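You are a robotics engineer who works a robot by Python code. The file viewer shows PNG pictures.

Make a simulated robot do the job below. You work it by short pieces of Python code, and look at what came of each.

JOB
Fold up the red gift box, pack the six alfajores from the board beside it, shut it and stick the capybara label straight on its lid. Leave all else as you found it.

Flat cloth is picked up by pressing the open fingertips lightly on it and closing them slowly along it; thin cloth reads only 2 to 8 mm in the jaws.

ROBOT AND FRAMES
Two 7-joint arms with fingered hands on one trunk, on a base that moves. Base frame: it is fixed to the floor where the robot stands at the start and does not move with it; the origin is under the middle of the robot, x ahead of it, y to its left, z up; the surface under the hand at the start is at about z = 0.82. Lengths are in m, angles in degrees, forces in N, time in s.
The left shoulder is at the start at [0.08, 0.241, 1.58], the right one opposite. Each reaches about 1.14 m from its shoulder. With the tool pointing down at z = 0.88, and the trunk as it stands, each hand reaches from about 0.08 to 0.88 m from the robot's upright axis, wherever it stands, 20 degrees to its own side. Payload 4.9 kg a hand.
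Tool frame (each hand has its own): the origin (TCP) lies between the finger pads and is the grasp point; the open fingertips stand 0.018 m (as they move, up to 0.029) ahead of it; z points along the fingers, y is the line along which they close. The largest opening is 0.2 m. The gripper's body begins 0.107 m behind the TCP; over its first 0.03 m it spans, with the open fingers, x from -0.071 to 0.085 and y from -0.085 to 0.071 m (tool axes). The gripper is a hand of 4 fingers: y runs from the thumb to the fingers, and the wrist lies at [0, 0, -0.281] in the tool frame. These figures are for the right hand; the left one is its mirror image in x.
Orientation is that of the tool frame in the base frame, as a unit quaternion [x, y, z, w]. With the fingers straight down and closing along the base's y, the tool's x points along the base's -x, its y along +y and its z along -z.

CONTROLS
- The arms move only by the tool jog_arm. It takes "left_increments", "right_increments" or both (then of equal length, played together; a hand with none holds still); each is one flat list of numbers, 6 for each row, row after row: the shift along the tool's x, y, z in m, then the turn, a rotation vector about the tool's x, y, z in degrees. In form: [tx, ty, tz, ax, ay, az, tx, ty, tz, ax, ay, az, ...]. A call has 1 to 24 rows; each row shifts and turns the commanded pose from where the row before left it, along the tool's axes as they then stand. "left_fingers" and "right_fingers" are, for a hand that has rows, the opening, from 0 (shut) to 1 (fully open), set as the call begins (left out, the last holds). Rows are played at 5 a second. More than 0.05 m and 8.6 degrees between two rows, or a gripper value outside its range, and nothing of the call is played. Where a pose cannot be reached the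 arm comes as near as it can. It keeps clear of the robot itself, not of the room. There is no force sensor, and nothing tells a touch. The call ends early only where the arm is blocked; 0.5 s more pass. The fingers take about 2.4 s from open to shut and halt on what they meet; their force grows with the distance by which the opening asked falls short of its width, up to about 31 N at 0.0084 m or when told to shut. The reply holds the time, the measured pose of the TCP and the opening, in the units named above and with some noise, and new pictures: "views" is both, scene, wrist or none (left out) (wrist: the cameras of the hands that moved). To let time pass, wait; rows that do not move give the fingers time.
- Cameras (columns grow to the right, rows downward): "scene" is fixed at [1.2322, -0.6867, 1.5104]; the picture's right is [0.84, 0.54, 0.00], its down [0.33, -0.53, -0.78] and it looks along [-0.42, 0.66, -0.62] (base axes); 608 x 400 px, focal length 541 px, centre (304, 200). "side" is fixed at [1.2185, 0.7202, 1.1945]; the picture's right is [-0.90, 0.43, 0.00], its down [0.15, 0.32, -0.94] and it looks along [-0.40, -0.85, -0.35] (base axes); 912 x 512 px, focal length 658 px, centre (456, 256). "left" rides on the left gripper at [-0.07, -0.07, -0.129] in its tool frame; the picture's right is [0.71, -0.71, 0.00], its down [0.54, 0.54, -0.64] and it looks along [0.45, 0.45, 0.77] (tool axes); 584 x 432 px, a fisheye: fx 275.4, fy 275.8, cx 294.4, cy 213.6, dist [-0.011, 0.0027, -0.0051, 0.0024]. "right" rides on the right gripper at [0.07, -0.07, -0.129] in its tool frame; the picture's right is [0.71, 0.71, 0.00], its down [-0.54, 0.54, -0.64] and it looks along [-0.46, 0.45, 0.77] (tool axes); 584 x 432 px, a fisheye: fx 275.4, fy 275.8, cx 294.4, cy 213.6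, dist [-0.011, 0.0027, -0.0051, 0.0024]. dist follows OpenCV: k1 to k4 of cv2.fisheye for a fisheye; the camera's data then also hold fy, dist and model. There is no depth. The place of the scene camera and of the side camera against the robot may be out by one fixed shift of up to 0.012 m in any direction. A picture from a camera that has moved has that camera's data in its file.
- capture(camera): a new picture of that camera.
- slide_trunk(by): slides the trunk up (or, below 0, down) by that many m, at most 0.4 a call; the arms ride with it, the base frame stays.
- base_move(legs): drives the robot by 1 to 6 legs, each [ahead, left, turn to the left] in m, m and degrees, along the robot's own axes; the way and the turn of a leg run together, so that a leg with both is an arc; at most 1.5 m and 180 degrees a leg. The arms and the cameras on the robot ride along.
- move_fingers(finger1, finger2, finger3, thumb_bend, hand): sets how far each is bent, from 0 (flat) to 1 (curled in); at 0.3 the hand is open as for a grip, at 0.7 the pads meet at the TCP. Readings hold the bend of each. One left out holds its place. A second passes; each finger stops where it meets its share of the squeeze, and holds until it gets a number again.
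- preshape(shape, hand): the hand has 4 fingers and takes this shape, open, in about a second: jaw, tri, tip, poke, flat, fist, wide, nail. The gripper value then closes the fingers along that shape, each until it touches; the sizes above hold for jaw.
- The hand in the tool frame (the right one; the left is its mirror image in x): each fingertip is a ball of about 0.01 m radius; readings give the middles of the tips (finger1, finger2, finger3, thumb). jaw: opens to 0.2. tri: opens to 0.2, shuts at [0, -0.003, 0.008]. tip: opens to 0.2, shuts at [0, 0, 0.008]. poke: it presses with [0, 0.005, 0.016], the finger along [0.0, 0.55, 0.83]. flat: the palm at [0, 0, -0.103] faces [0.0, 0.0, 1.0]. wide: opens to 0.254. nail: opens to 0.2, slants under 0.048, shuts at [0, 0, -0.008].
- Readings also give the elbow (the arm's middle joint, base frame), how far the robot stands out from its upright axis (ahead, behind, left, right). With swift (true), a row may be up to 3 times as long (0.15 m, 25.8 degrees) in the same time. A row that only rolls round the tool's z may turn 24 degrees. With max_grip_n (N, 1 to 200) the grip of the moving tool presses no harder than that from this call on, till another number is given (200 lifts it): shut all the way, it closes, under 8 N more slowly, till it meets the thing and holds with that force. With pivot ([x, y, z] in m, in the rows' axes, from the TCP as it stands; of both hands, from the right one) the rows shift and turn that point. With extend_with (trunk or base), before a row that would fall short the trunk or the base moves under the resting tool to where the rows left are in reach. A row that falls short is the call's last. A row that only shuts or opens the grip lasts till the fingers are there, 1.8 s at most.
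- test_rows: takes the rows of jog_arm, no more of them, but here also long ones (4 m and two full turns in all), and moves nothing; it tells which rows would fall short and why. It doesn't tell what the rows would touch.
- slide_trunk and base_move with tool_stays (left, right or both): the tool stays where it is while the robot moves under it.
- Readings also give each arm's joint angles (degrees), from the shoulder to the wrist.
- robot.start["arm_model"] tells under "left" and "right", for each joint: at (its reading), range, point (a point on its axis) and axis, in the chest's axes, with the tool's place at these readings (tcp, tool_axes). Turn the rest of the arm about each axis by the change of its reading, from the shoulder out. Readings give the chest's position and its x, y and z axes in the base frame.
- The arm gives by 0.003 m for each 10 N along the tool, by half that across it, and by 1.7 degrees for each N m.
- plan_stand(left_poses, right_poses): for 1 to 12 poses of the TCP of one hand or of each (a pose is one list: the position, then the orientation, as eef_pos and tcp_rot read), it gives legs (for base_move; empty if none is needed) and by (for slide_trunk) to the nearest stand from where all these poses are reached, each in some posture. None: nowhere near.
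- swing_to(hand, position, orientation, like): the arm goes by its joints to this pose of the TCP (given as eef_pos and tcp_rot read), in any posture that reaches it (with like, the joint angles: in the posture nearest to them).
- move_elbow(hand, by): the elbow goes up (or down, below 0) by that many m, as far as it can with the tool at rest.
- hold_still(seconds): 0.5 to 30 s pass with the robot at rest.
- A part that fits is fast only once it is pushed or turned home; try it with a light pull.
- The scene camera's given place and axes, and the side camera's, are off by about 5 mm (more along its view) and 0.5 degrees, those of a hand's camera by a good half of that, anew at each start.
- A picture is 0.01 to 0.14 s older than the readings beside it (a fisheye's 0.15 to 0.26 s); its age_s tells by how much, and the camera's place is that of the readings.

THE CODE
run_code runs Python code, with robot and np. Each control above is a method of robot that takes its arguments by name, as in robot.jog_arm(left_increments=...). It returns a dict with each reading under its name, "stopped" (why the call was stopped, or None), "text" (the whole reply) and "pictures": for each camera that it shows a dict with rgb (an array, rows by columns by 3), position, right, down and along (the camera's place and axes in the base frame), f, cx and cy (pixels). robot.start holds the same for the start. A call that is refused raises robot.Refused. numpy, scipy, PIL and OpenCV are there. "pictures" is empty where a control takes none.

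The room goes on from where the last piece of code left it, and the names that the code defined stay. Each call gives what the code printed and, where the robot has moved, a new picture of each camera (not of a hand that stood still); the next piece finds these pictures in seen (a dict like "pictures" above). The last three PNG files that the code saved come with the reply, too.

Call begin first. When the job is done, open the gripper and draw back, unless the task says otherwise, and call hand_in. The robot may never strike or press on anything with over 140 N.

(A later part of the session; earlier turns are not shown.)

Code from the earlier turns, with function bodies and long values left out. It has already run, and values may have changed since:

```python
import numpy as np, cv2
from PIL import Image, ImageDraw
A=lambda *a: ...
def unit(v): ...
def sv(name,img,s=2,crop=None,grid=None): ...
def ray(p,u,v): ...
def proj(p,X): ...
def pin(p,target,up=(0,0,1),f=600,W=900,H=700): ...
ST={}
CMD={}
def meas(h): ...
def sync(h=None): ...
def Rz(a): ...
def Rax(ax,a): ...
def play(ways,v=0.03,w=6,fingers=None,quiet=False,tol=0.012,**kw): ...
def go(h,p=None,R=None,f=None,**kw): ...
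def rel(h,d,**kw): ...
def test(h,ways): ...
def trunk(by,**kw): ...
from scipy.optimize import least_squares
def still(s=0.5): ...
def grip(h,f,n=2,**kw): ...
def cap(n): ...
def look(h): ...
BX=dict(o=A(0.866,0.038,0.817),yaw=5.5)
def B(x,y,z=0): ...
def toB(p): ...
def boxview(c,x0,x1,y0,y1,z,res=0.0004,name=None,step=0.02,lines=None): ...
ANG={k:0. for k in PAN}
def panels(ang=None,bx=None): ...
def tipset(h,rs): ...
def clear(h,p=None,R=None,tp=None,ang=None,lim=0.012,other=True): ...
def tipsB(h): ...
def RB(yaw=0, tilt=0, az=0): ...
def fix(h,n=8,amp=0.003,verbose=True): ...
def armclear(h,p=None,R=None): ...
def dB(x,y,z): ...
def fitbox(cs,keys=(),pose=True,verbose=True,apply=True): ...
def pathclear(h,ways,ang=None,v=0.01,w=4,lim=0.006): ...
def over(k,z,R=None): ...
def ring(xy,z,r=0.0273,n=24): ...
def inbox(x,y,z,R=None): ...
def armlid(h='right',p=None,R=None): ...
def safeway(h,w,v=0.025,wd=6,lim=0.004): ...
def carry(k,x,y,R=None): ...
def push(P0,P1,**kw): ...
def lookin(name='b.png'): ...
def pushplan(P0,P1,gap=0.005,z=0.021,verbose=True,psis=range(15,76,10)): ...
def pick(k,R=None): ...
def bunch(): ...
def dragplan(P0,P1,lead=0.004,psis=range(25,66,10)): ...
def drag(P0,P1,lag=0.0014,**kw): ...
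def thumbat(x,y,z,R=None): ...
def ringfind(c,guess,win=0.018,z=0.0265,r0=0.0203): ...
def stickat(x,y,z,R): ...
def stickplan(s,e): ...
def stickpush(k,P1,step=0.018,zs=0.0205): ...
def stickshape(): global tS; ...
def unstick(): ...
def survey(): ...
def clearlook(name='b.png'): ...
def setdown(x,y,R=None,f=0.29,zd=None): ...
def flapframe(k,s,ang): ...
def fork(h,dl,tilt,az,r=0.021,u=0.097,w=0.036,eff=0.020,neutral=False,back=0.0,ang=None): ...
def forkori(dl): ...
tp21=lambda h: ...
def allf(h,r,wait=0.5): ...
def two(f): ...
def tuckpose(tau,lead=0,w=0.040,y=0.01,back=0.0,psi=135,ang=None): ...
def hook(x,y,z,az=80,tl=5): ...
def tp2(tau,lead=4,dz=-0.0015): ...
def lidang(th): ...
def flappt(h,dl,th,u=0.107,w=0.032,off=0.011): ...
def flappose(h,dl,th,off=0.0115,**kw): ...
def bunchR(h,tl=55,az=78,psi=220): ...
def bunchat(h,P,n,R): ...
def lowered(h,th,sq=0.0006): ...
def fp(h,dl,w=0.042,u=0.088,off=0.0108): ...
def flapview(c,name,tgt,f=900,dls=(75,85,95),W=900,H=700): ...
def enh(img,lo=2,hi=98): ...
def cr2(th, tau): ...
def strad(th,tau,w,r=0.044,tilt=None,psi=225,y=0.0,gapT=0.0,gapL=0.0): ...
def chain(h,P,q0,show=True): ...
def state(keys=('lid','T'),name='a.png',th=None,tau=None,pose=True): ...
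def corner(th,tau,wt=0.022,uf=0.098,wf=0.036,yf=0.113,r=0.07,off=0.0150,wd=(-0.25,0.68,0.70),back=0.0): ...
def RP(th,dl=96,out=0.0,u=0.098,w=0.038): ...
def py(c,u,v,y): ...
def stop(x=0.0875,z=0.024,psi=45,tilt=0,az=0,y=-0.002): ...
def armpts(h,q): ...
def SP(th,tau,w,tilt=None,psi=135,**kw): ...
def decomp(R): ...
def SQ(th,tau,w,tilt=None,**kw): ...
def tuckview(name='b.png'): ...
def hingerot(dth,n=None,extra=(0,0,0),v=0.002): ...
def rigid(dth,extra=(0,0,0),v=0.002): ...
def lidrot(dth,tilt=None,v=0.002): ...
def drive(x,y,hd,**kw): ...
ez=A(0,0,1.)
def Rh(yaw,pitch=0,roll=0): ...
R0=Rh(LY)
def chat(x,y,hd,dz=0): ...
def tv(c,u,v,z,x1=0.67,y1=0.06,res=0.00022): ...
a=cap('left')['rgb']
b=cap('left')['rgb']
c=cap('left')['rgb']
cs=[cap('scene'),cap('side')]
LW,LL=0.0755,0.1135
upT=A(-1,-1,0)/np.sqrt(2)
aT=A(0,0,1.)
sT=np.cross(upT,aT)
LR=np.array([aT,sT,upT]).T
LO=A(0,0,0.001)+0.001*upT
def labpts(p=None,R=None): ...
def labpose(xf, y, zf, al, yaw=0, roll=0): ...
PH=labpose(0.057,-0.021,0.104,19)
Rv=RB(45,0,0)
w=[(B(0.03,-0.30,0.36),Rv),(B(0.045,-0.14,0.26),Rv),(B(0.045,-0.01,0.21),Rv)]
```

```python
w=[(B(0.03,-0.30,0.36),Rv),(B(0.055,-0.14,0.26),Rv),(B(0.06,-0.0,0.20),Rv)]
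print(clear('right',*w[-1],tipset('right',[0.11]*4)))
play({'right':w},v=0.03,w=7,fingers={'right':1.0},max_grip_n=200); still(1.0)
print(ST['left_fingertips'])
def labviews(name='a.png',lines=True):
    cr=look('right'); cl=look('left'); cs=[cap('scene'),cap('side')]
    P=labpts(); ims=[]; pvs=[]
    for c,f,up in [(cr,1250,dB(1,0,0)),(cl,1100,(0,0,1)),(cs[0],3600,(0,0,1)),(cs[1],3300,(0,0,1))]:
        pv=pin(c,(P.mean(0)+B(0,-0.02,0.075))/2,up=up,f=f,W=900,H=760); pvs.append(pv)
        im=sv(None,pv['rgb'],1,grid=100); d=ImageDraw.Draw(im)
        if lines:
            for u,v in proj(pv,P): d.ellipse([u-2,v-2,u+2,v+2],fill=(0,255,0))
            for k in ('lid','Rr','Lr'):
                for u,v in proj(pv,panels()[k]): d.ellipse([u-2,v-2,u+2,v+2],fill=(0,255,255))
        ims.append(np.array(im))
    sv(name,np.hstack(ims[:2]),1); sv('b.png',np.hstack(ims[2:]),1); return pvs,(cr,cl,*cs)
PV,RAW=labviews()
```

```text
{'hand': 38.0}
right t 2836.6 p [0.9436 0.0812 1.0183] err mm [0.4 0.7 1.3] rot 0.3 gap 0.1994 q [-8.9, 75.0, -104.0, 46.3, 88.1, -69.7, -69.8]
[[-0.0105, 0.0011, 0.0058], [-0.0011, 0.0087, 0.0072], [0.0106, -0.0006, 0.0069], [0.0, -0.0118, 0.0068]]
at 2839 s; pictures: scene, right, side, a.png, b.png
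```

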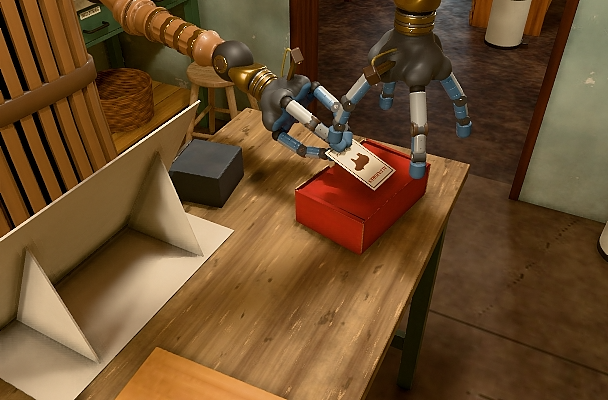

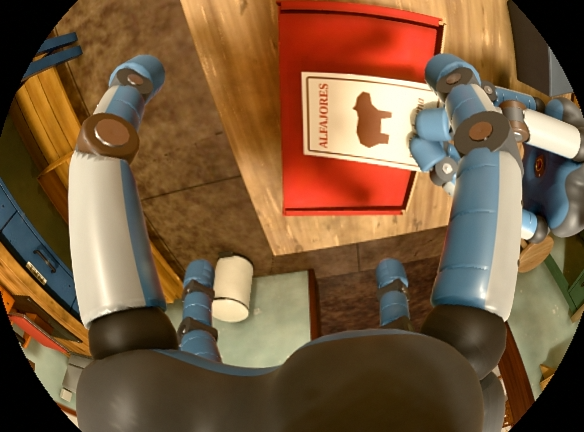

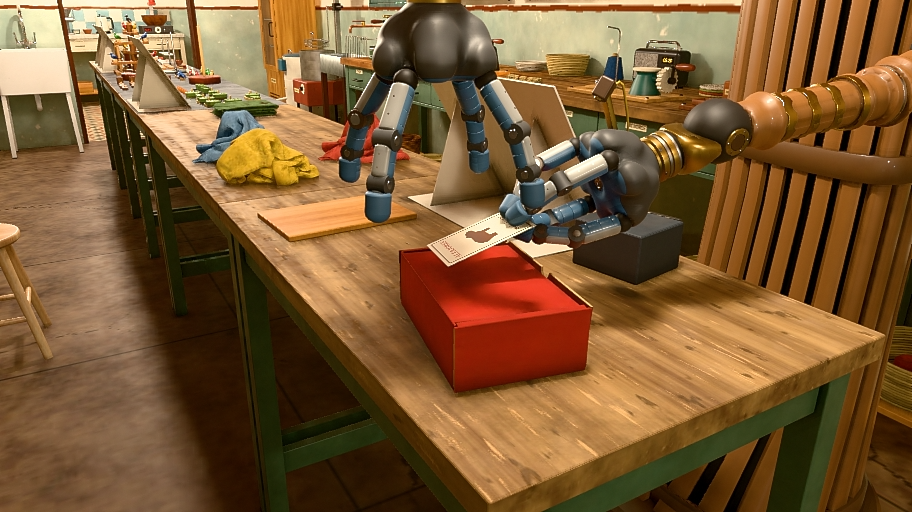

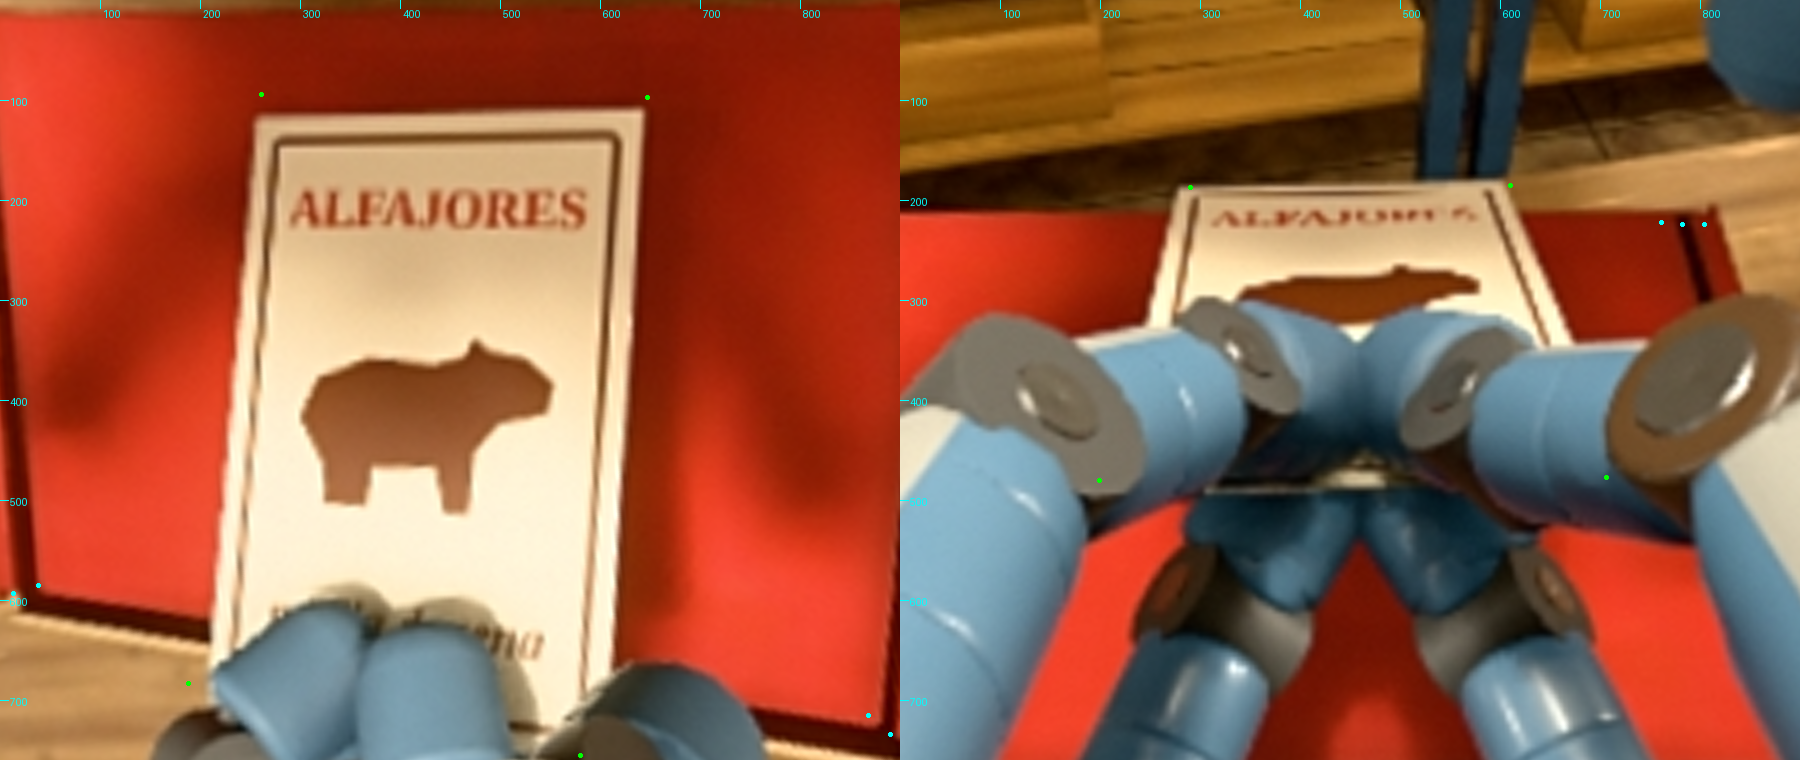

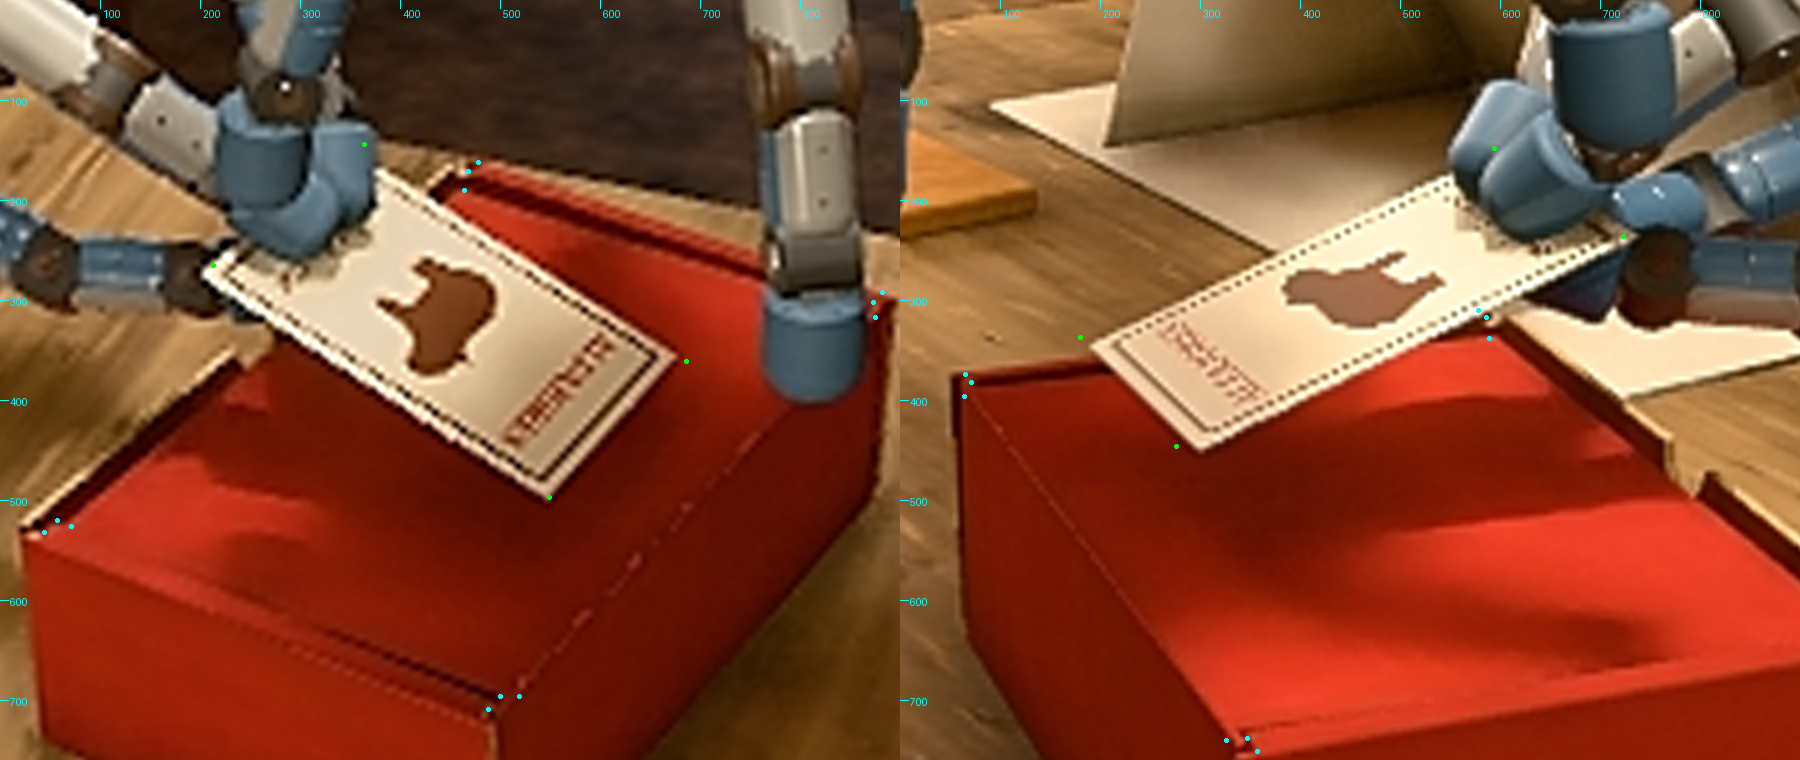

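```python
def fitlabel(obs,x0=None,size=True):
    # obs: list of (cam, kind, u, v, weight); kind = corner index 0..3 or edge pair
    def corners(x):
        Q=Rz(BX['yaw']+x[3])@Rax([0,1,0],x[4])@Rax([1,0,0],x[5]); F=B(*(x[:3]/1000)); w=x[6]/1000; l=x[7]/1000
        return np.array([F+Q@A(a,b,0) for a,b in [(0,w/2),(0,-w/2),(-l,-w/2),(-l,w/2)]])
    def res(x):
        P=corners(x); r=[]
        for c,k,u,v,wt in obs:
            d=ray(c,u,v); o=c['position']
            if isinstance(k,int): e=(P[k]-o)-((P[k]-o)@d)*d; r+=list(e*1000*wt)
            else: n=unit(np.cross(P[k[1]]-P[k[0]],d)); r.append((P[k[0]]-o)@n*1000*wt)
        return np.r_[r,(x[6]-75.5)*.5,(x[7]-113.5)*.5]
    s=least_squares(res,A(57,-21,104,0,19,0,75.5,113.5) if x0 is None else x0); return s.x,np.round(s.fun,1),corners(s.x)
obs=[(PV[0],0,256,117,1),(PV[0],1,645,108,1),(PV[0],(0,3),208,660,1),(PV[0],(1,2),611,665,1),
     (PV[1],0,279,185,1),(PV[1],1,604,180,1),(PV[1],(0,3),247,325,1),(PV[1],(1,2),671,345,1),(PV[1],(2,3),305,489,1),(PV[1],(2,3),590,486,1),
     (PV[2],0,681,353,.5),(PV[2],1,551,499,.5),(PV[2],2,200,272,.5),(PV[2],(0,3),378,168,.5),
     (PV[3],1,189,346,.6),(PV[3],0,303,454,.6),(PV[3],3,735,235,.4),(PV[3],(1,2),550,176,.6)]
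x,rs,P=fitlabel(obs); print(np.round(x,2),rs)
x2,rs2,_=fitlabel(obs[:10]); print(np.round(x2,2),rs2)
print(np.round([toB(q)*1000 for q in labpts()],1))
boxview(RAW[0],-0.10,0.10,-0.135,0.135,0.076,res=0.0002,name='a.png',step=0.01)
```

```text
[ 54.28 -19.32 103.34   2.22  18.1    0.9   76.36 112.74] [ 1.   0.9  0.5  1.2  0.5  0.1 -0.5 -0.4 -1.2 -0.2 -1.4 -1.3 -0.4 -1.3  0.9  0.   0.9  0.3 -0.3  0.1  0.3 -0.3  0.3  0.5  0.8  0.1 -0.4 -0.6  0.4 -0.6  1.
  0.9 -1.1  1.7  0.3 -0.3  0.3  1.   0.4 -0.4]
[ 53.85 -19.76 105.28   2.16  17.77   1.11  75.77 112.48] [ 0.6  1.2  0.7  0.7  0.8  0.1 -0.6 -0.6 -0.3 -0.8 -0.4 -0.7 -0.8 -0.5  1.1  0.6  0.5 -0.   0.1 -0.5]
[[ 56.4  17.  102.4]
 [ 56.2 -58.5 102.7]
 [-51.2 -58.1 139.3]
 [-51.   17.4 139. ]]
at 2839 s; pictures: a.png
```

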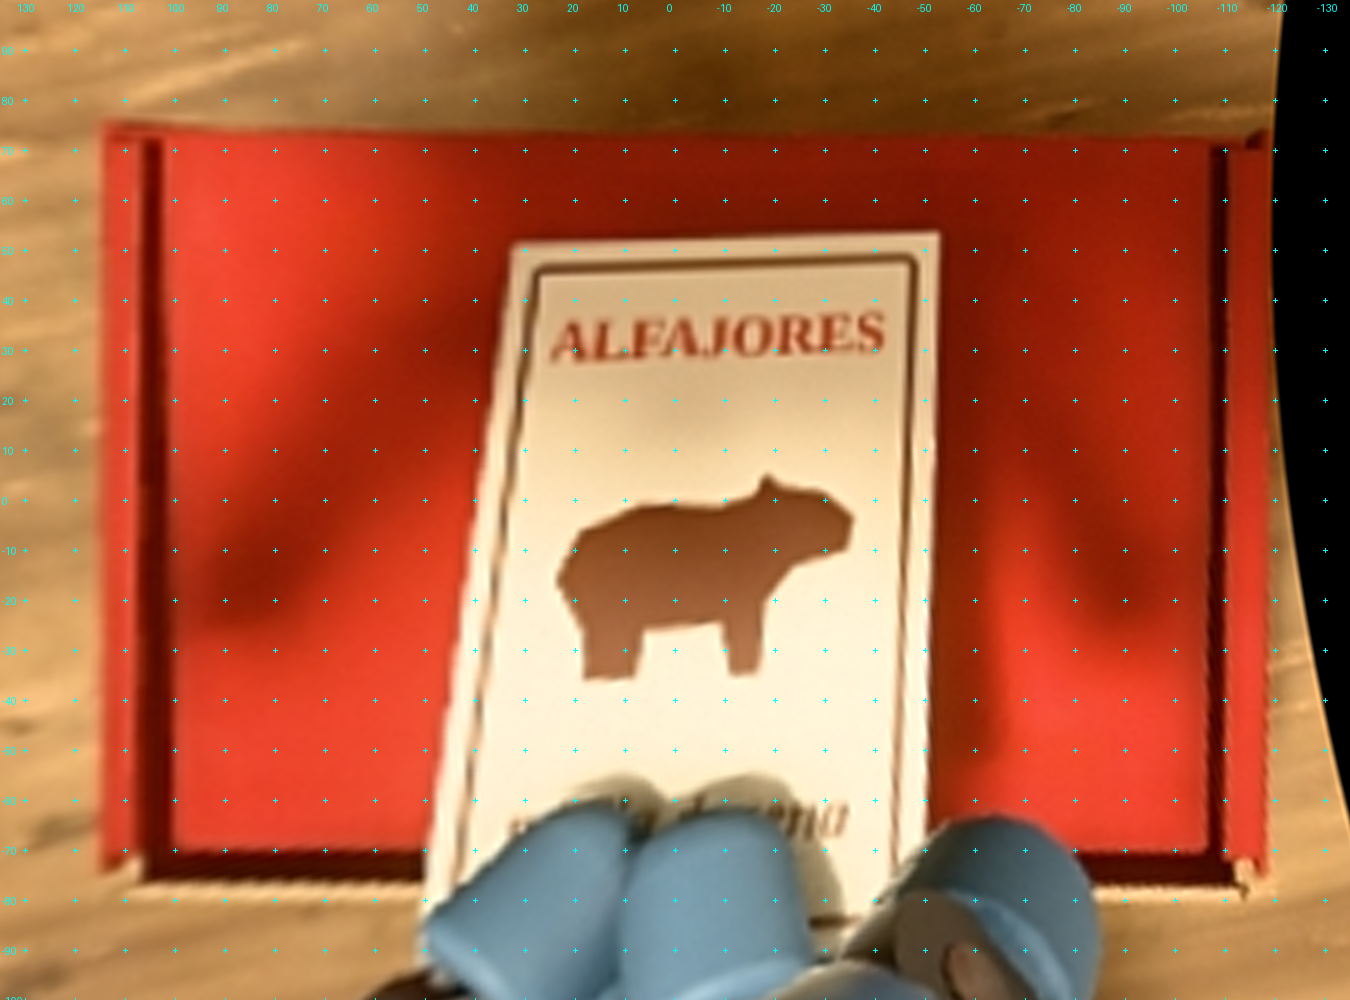

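```python
def setlabel(x):
    global LR,LO,LW,LL
    p,R=LREF; Q=Rz(BX['yaw']+x[3])@Rax([0,1,0],x[4])@Rax([1,0,0],x[5]); LW,LL=x[6]/1000,x[7]/1000
    LR=R.T@Q; LO=R.T@(B(*(x[:3]/1000))-Q@A(LL,0,0)-p)
LREF=CMD['left']; xx=x.copy(); xx[3]=2.1; setlabel(xx); print(LO*1000)
XF,YF,YW=0.0573,-0.0203,-0.35
ANG.update(lid=91.7)
for zf in (0.081,0.076): print(zf,clear('left',*labpose(XF,YF,zf,18.5,YW),other=False))
go('left',*labpose(XF,YF,0.095,18.5,YW),v=0.003,w=0.7,quiet=True)
go('left',*labpose(XF,YF,0.081,18.5,YW),v=0.003); fix('left')
PV,RAW=labviews('c.png')
boxview(RAW[0],-0.10,0.10,-0.135,0.135,0.078,res=0.0002,name='a.png',step=0.01)
```

```text
[ 3.1872  0.007  -0.5158]
0.081 {}
0.076 {}
left t 2842.2 p [0.8333 0.074  0.9348] err mm [-0.3 -1.8 -0.9] rot 0.2 gap 0.0052 q [-8.4, -19.2, 1.4, 100.2, 16.2, -10.7, 119.4]
fix left [-1.3 -0.  -0.7] [-0.07  0.07 -0.05] sd [1.  1.1 1. ] [0.07 0.12 0.16]
at 2855 s; pictures: scene, left, side, c.png, b.png, a.png
```

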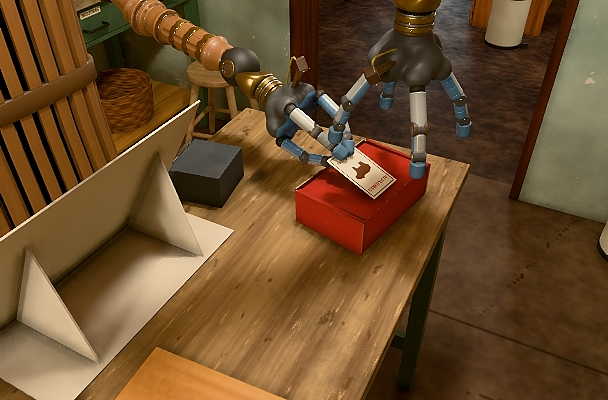

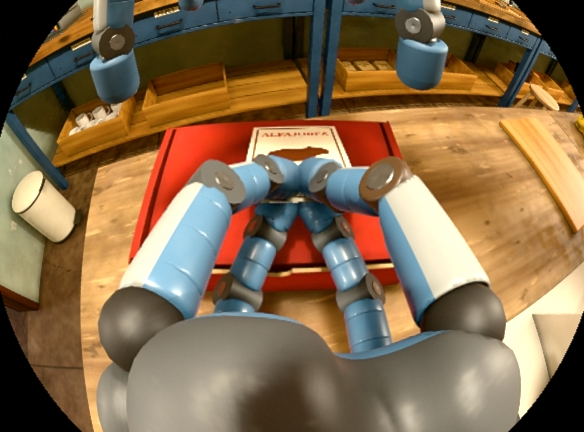

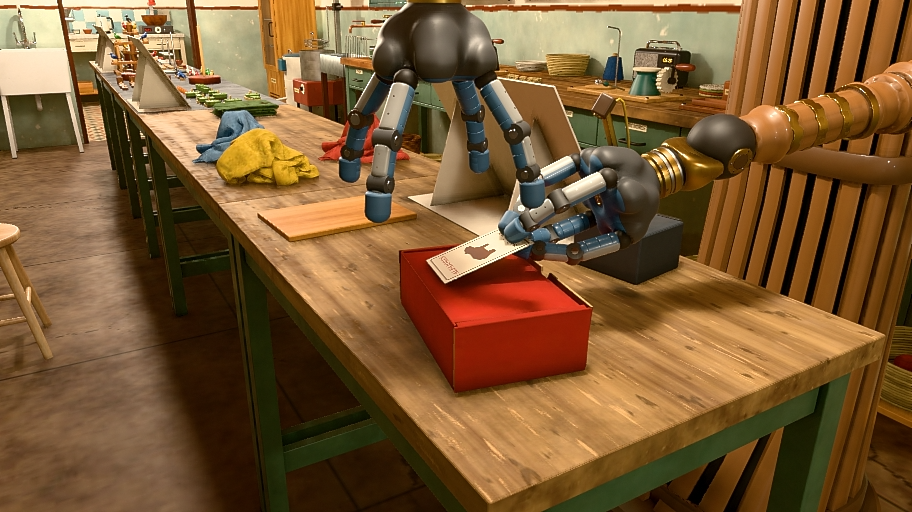

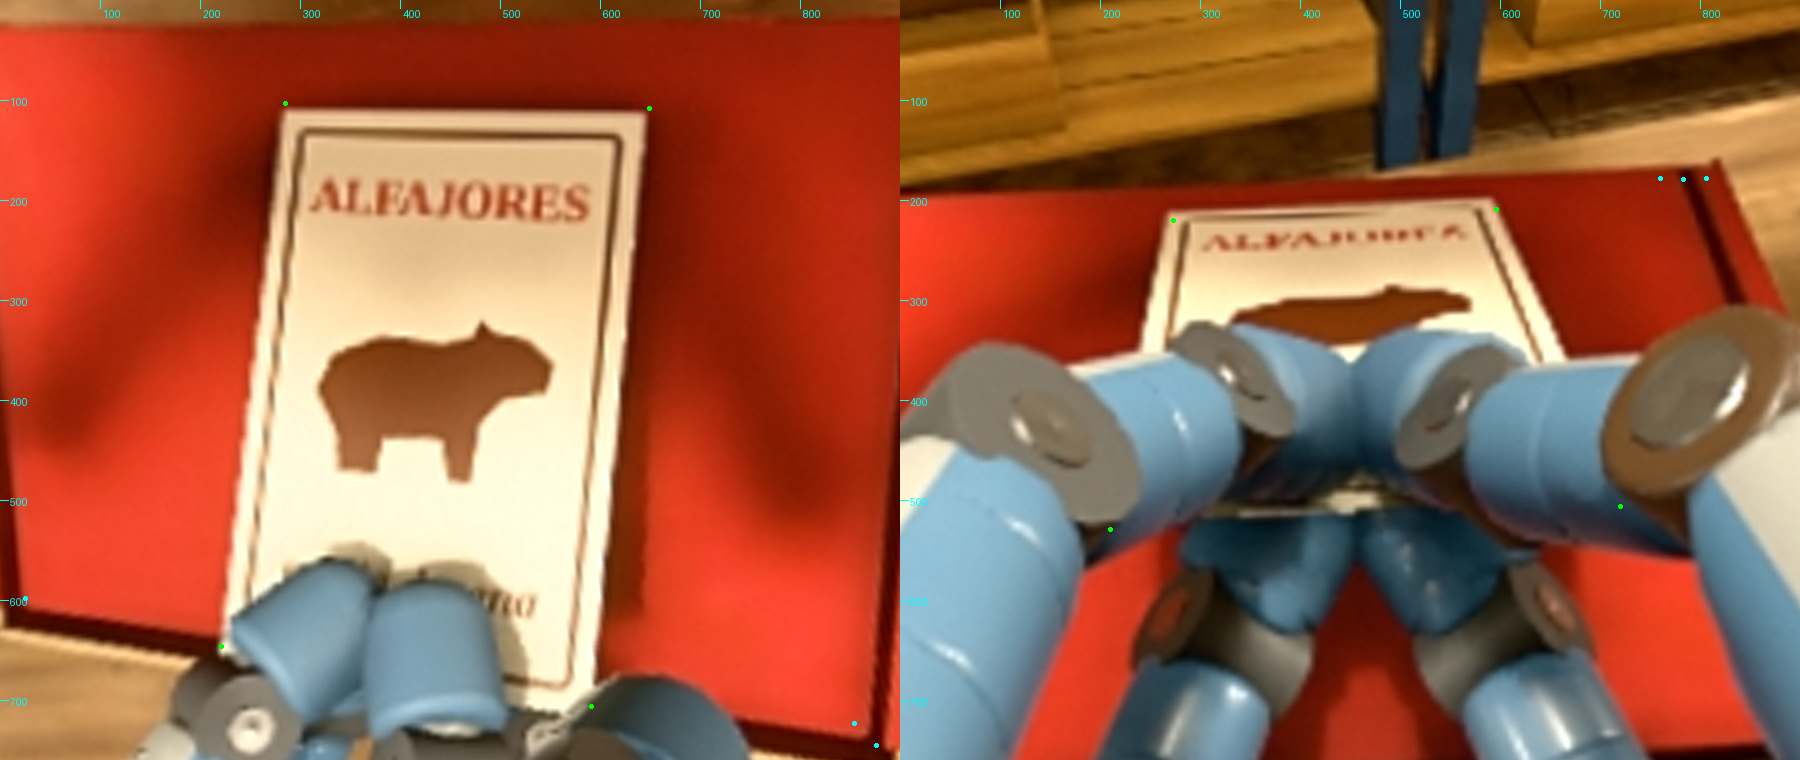

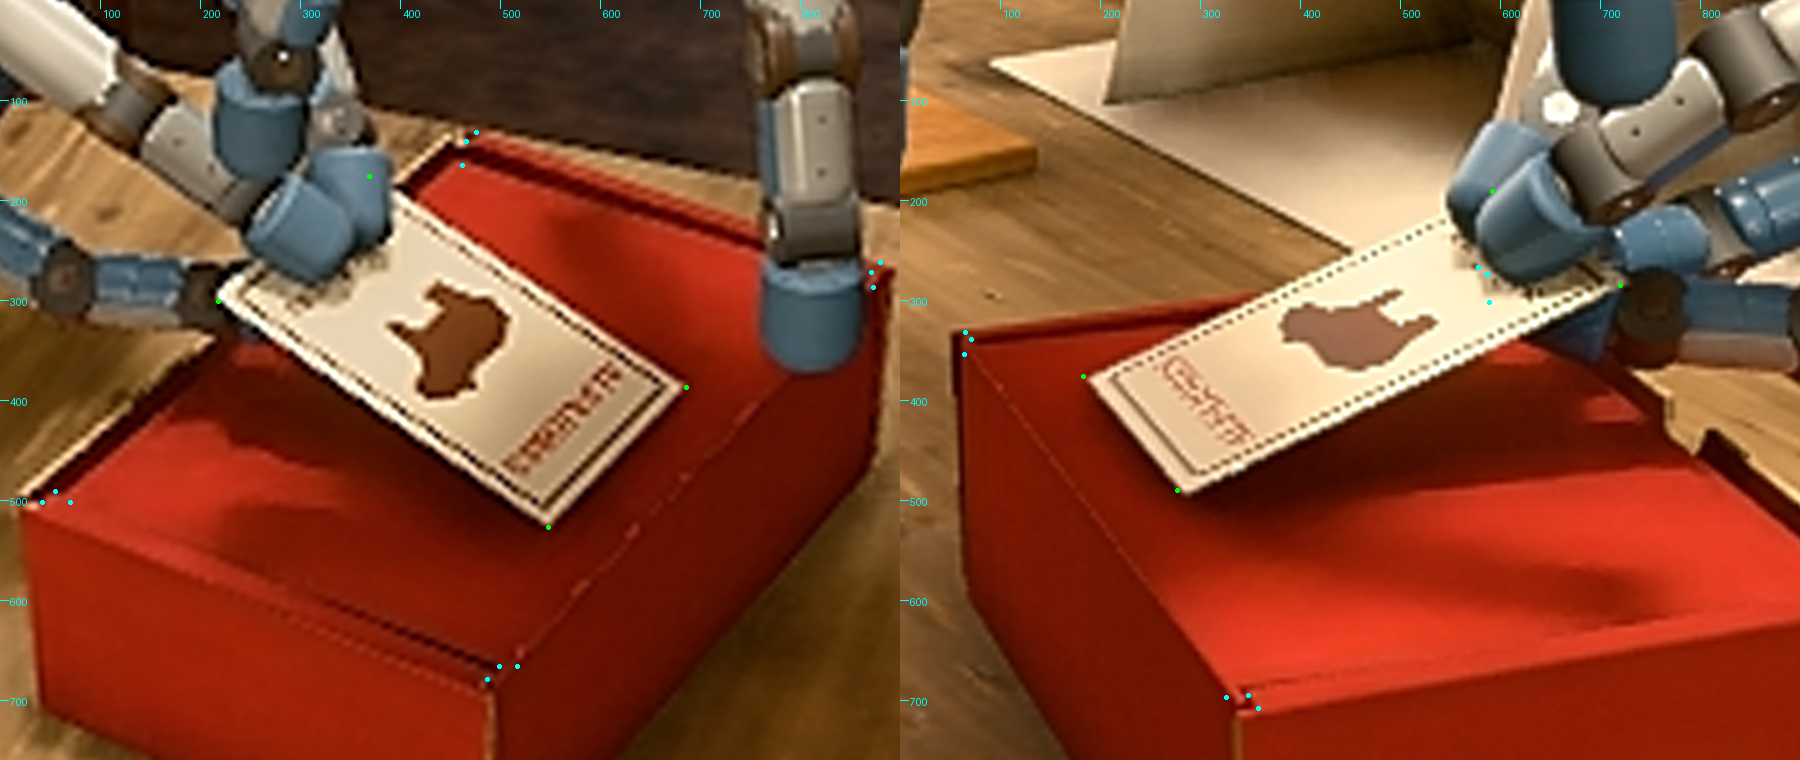

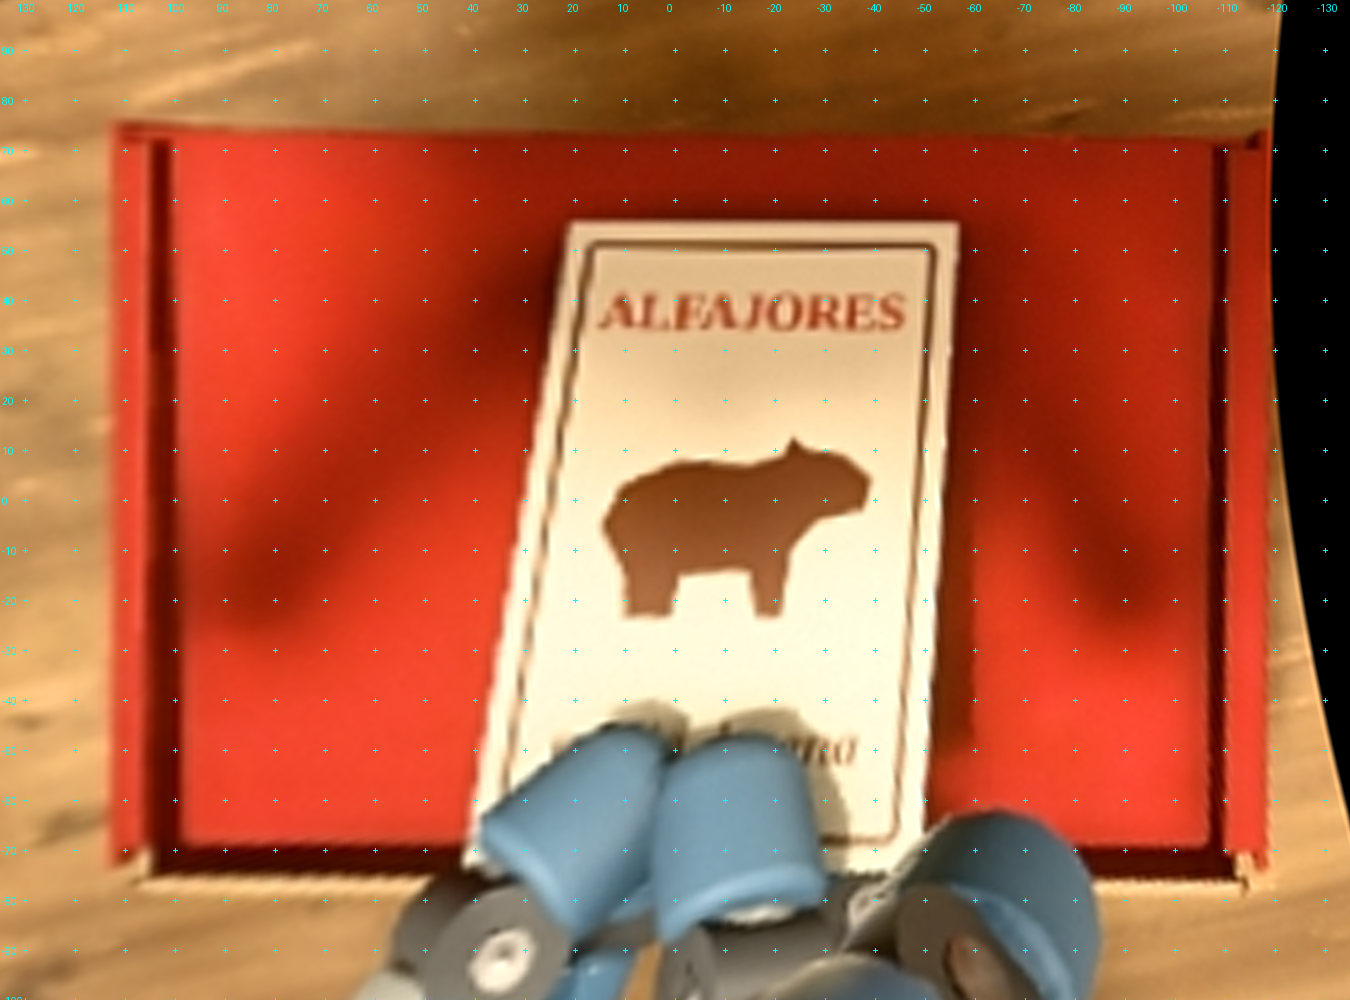

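```python
XF,YF,YW=0.0583,-0.0214,-0.65
go('left',*labpose(XF,YF,0.086,18.5,YW),v=0.002,w=0.5,quiet=True)
tg=CMD['left']; trunk(-0.06,tool_stays='both'); still(0.5); sync(); go('left',*tg,v=0.002); fix('left')
T4=tipset('right',[0.04]*4)
def presser(x,y,z,tilt=8,T=None):
    T=T4 if T is None else T
    R=RB(45+YW,tilt,180); Tw=T@R.T; i=np.argsort(Tw@dB(1,0,0))[:2]
    return B(x,y,z)-Tw[i].mean(0),R
w=[presser(0.052,-0.021,0.16),presser(0.052,-0.021,0.113)]
r=test('right',w+[presser(0.052,-0.021,0.088)]); print(clear('right',*presser(0.052,-0.021,0.092),T4),armclear('right',*presser(0.052,-0.021,0.088)))
grip('right',0.3,n=1,max_grip_n=200); still(0.5)
play({'right':w},v=0.012); fix('right'); print(tipsB('right'),ST['left_fingertips'])
c=cap('side'); sv('a.png',pin(c,B(0.0,-0.02,0.10),f=3300,W=1100,H=760)['rgb'],1)
```

```text
trunk [-0.529, 0.311] None
left t 2859.3 p [0.8338 0.0747 0.942 ] err mm [-0.8 -0.5  1.3] rot 0.6 gap 0.0055 q [-3.2, -20.5, -2.1, 110.4, 12.6, -20.0, 121.9]
fix left [-0.4 -0.9  0.9] [-0.19  0.1   0.2 ] sd [0.9 0.4 1. ] [0.19 0.11 0.19]
every row is in reach
right fingertips at the last pose, as now bent (base frame): [[0.874, -0.011, 0.898], [0.893, 0.144, 0.898], [1.046, 0.124, 0.92], [1.027, -0.03, 0.92]]
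{'lid': (7.1, 12), 'hand': 49.6} {'q': [-7.0, 74.0, -110.0, 48.0, 82.0, -61.0, -64.0], 'e': np.float64(0.0), 'card': 0.176, 'elbow': [0.7, -0.24, 1.37]}
right t 2876.6 p [0.9577 0.0565 0.9411] err mm [-1.8 -0.6 -0.8] rot 0.5 gap 0.0609 q [-4.7, 76.5, -110.3, 55.3, 81.4, -63.2, -61.1]
fix right [-1.  -0.7 -0.1] [ 0.1  -0.05  0.26] sd [0.6 0.9 0.8] [0.14 0.16 0.2 ]
[[ 52.8215 -49.8508 114.0736]
 [ 53.4303   5.7942 114.6753]
 [107.7718   5.5436 121.7662]
 [108.3536 -50.3984 121.831 ]] [[-0.009, 0.0017, 0.0055], [-0.0011, 0.0087, 0.0072], [0.0096, 0.0, 0.0071], [0.0, -0.0118, 0.0068]]
at 2887 s; pictures: scene, right, left, side, a.png
```

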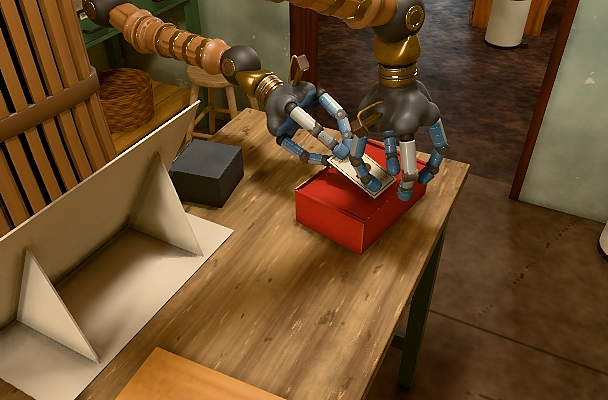

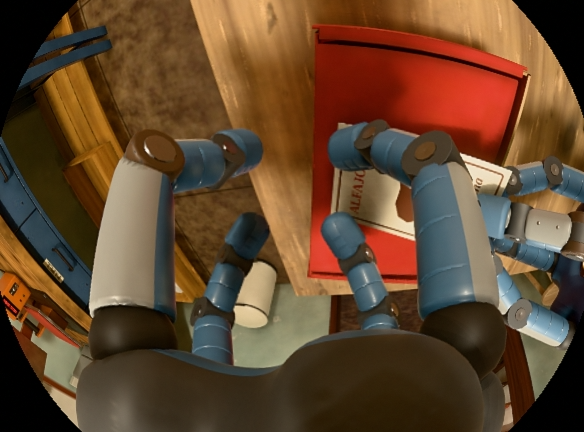

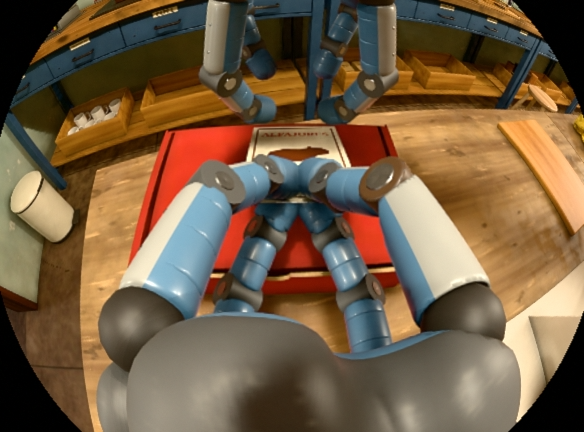

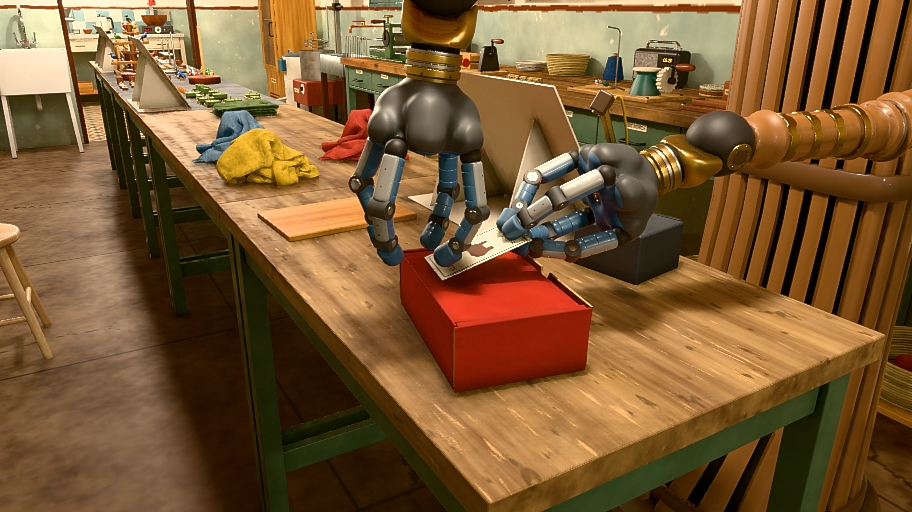

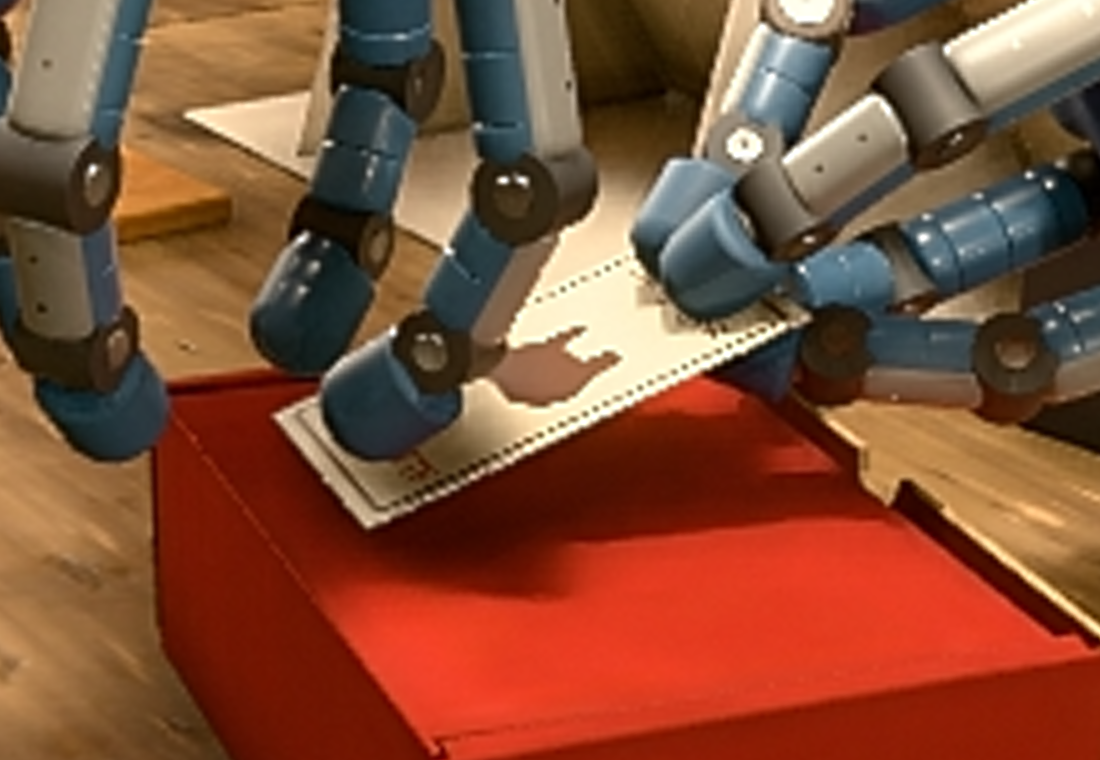

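```python
def farrow():
    im=cap('left')['rgb'].astype(float); out=[]
    for c0,c1 in ((268,284),(304,320)):
        g=im[116:136,c0:c1,1].mean(1); i=int(np.argmax(np.diff(g)[:16])); d=np.clip(np.diff(g),0,None)[max(i-1,0):i+2]; out.append(116+max(i-1,0)+(d*np.arange(len(d))).sum()/d.sum())
    return np.round(out,2)
print(farrow())
for zf in (0.081,0.0785,0.0765,0.075):
    go('left',*labpose(XF,YF,zf,18.5,YW),v=0.001,quiet=True); still(0.7)
    print(zf,farrow(),np.round(toB(labpts()[:2].mean(0))*1000,1))
c=cap('side'); sv('a.png',pin(c,B(0.0,-0.02,0.10),f=3300,W=1100,H=760)['rgb'],1)
cr=look('right'); boxview(cr,-0.10,0.10,-0.135,0.135,0.076,res=0.0002,name='b.png',step=0.01)
```

```text
[125.61 119.13]
0.081 [125.6  125.13] [ 58.6 -21.   81.9]
0.0785 [125.6  125.12] [ 58.3 -20.1  78. ]
0.0765 [125.01 124.58] [ 58.3 -20.2  76.9]
0.075 [124.54 123.97] [ 56.8 -21.3  75.7]
at 2895 s; pictures: scene, left, side, a.png, b.png
```

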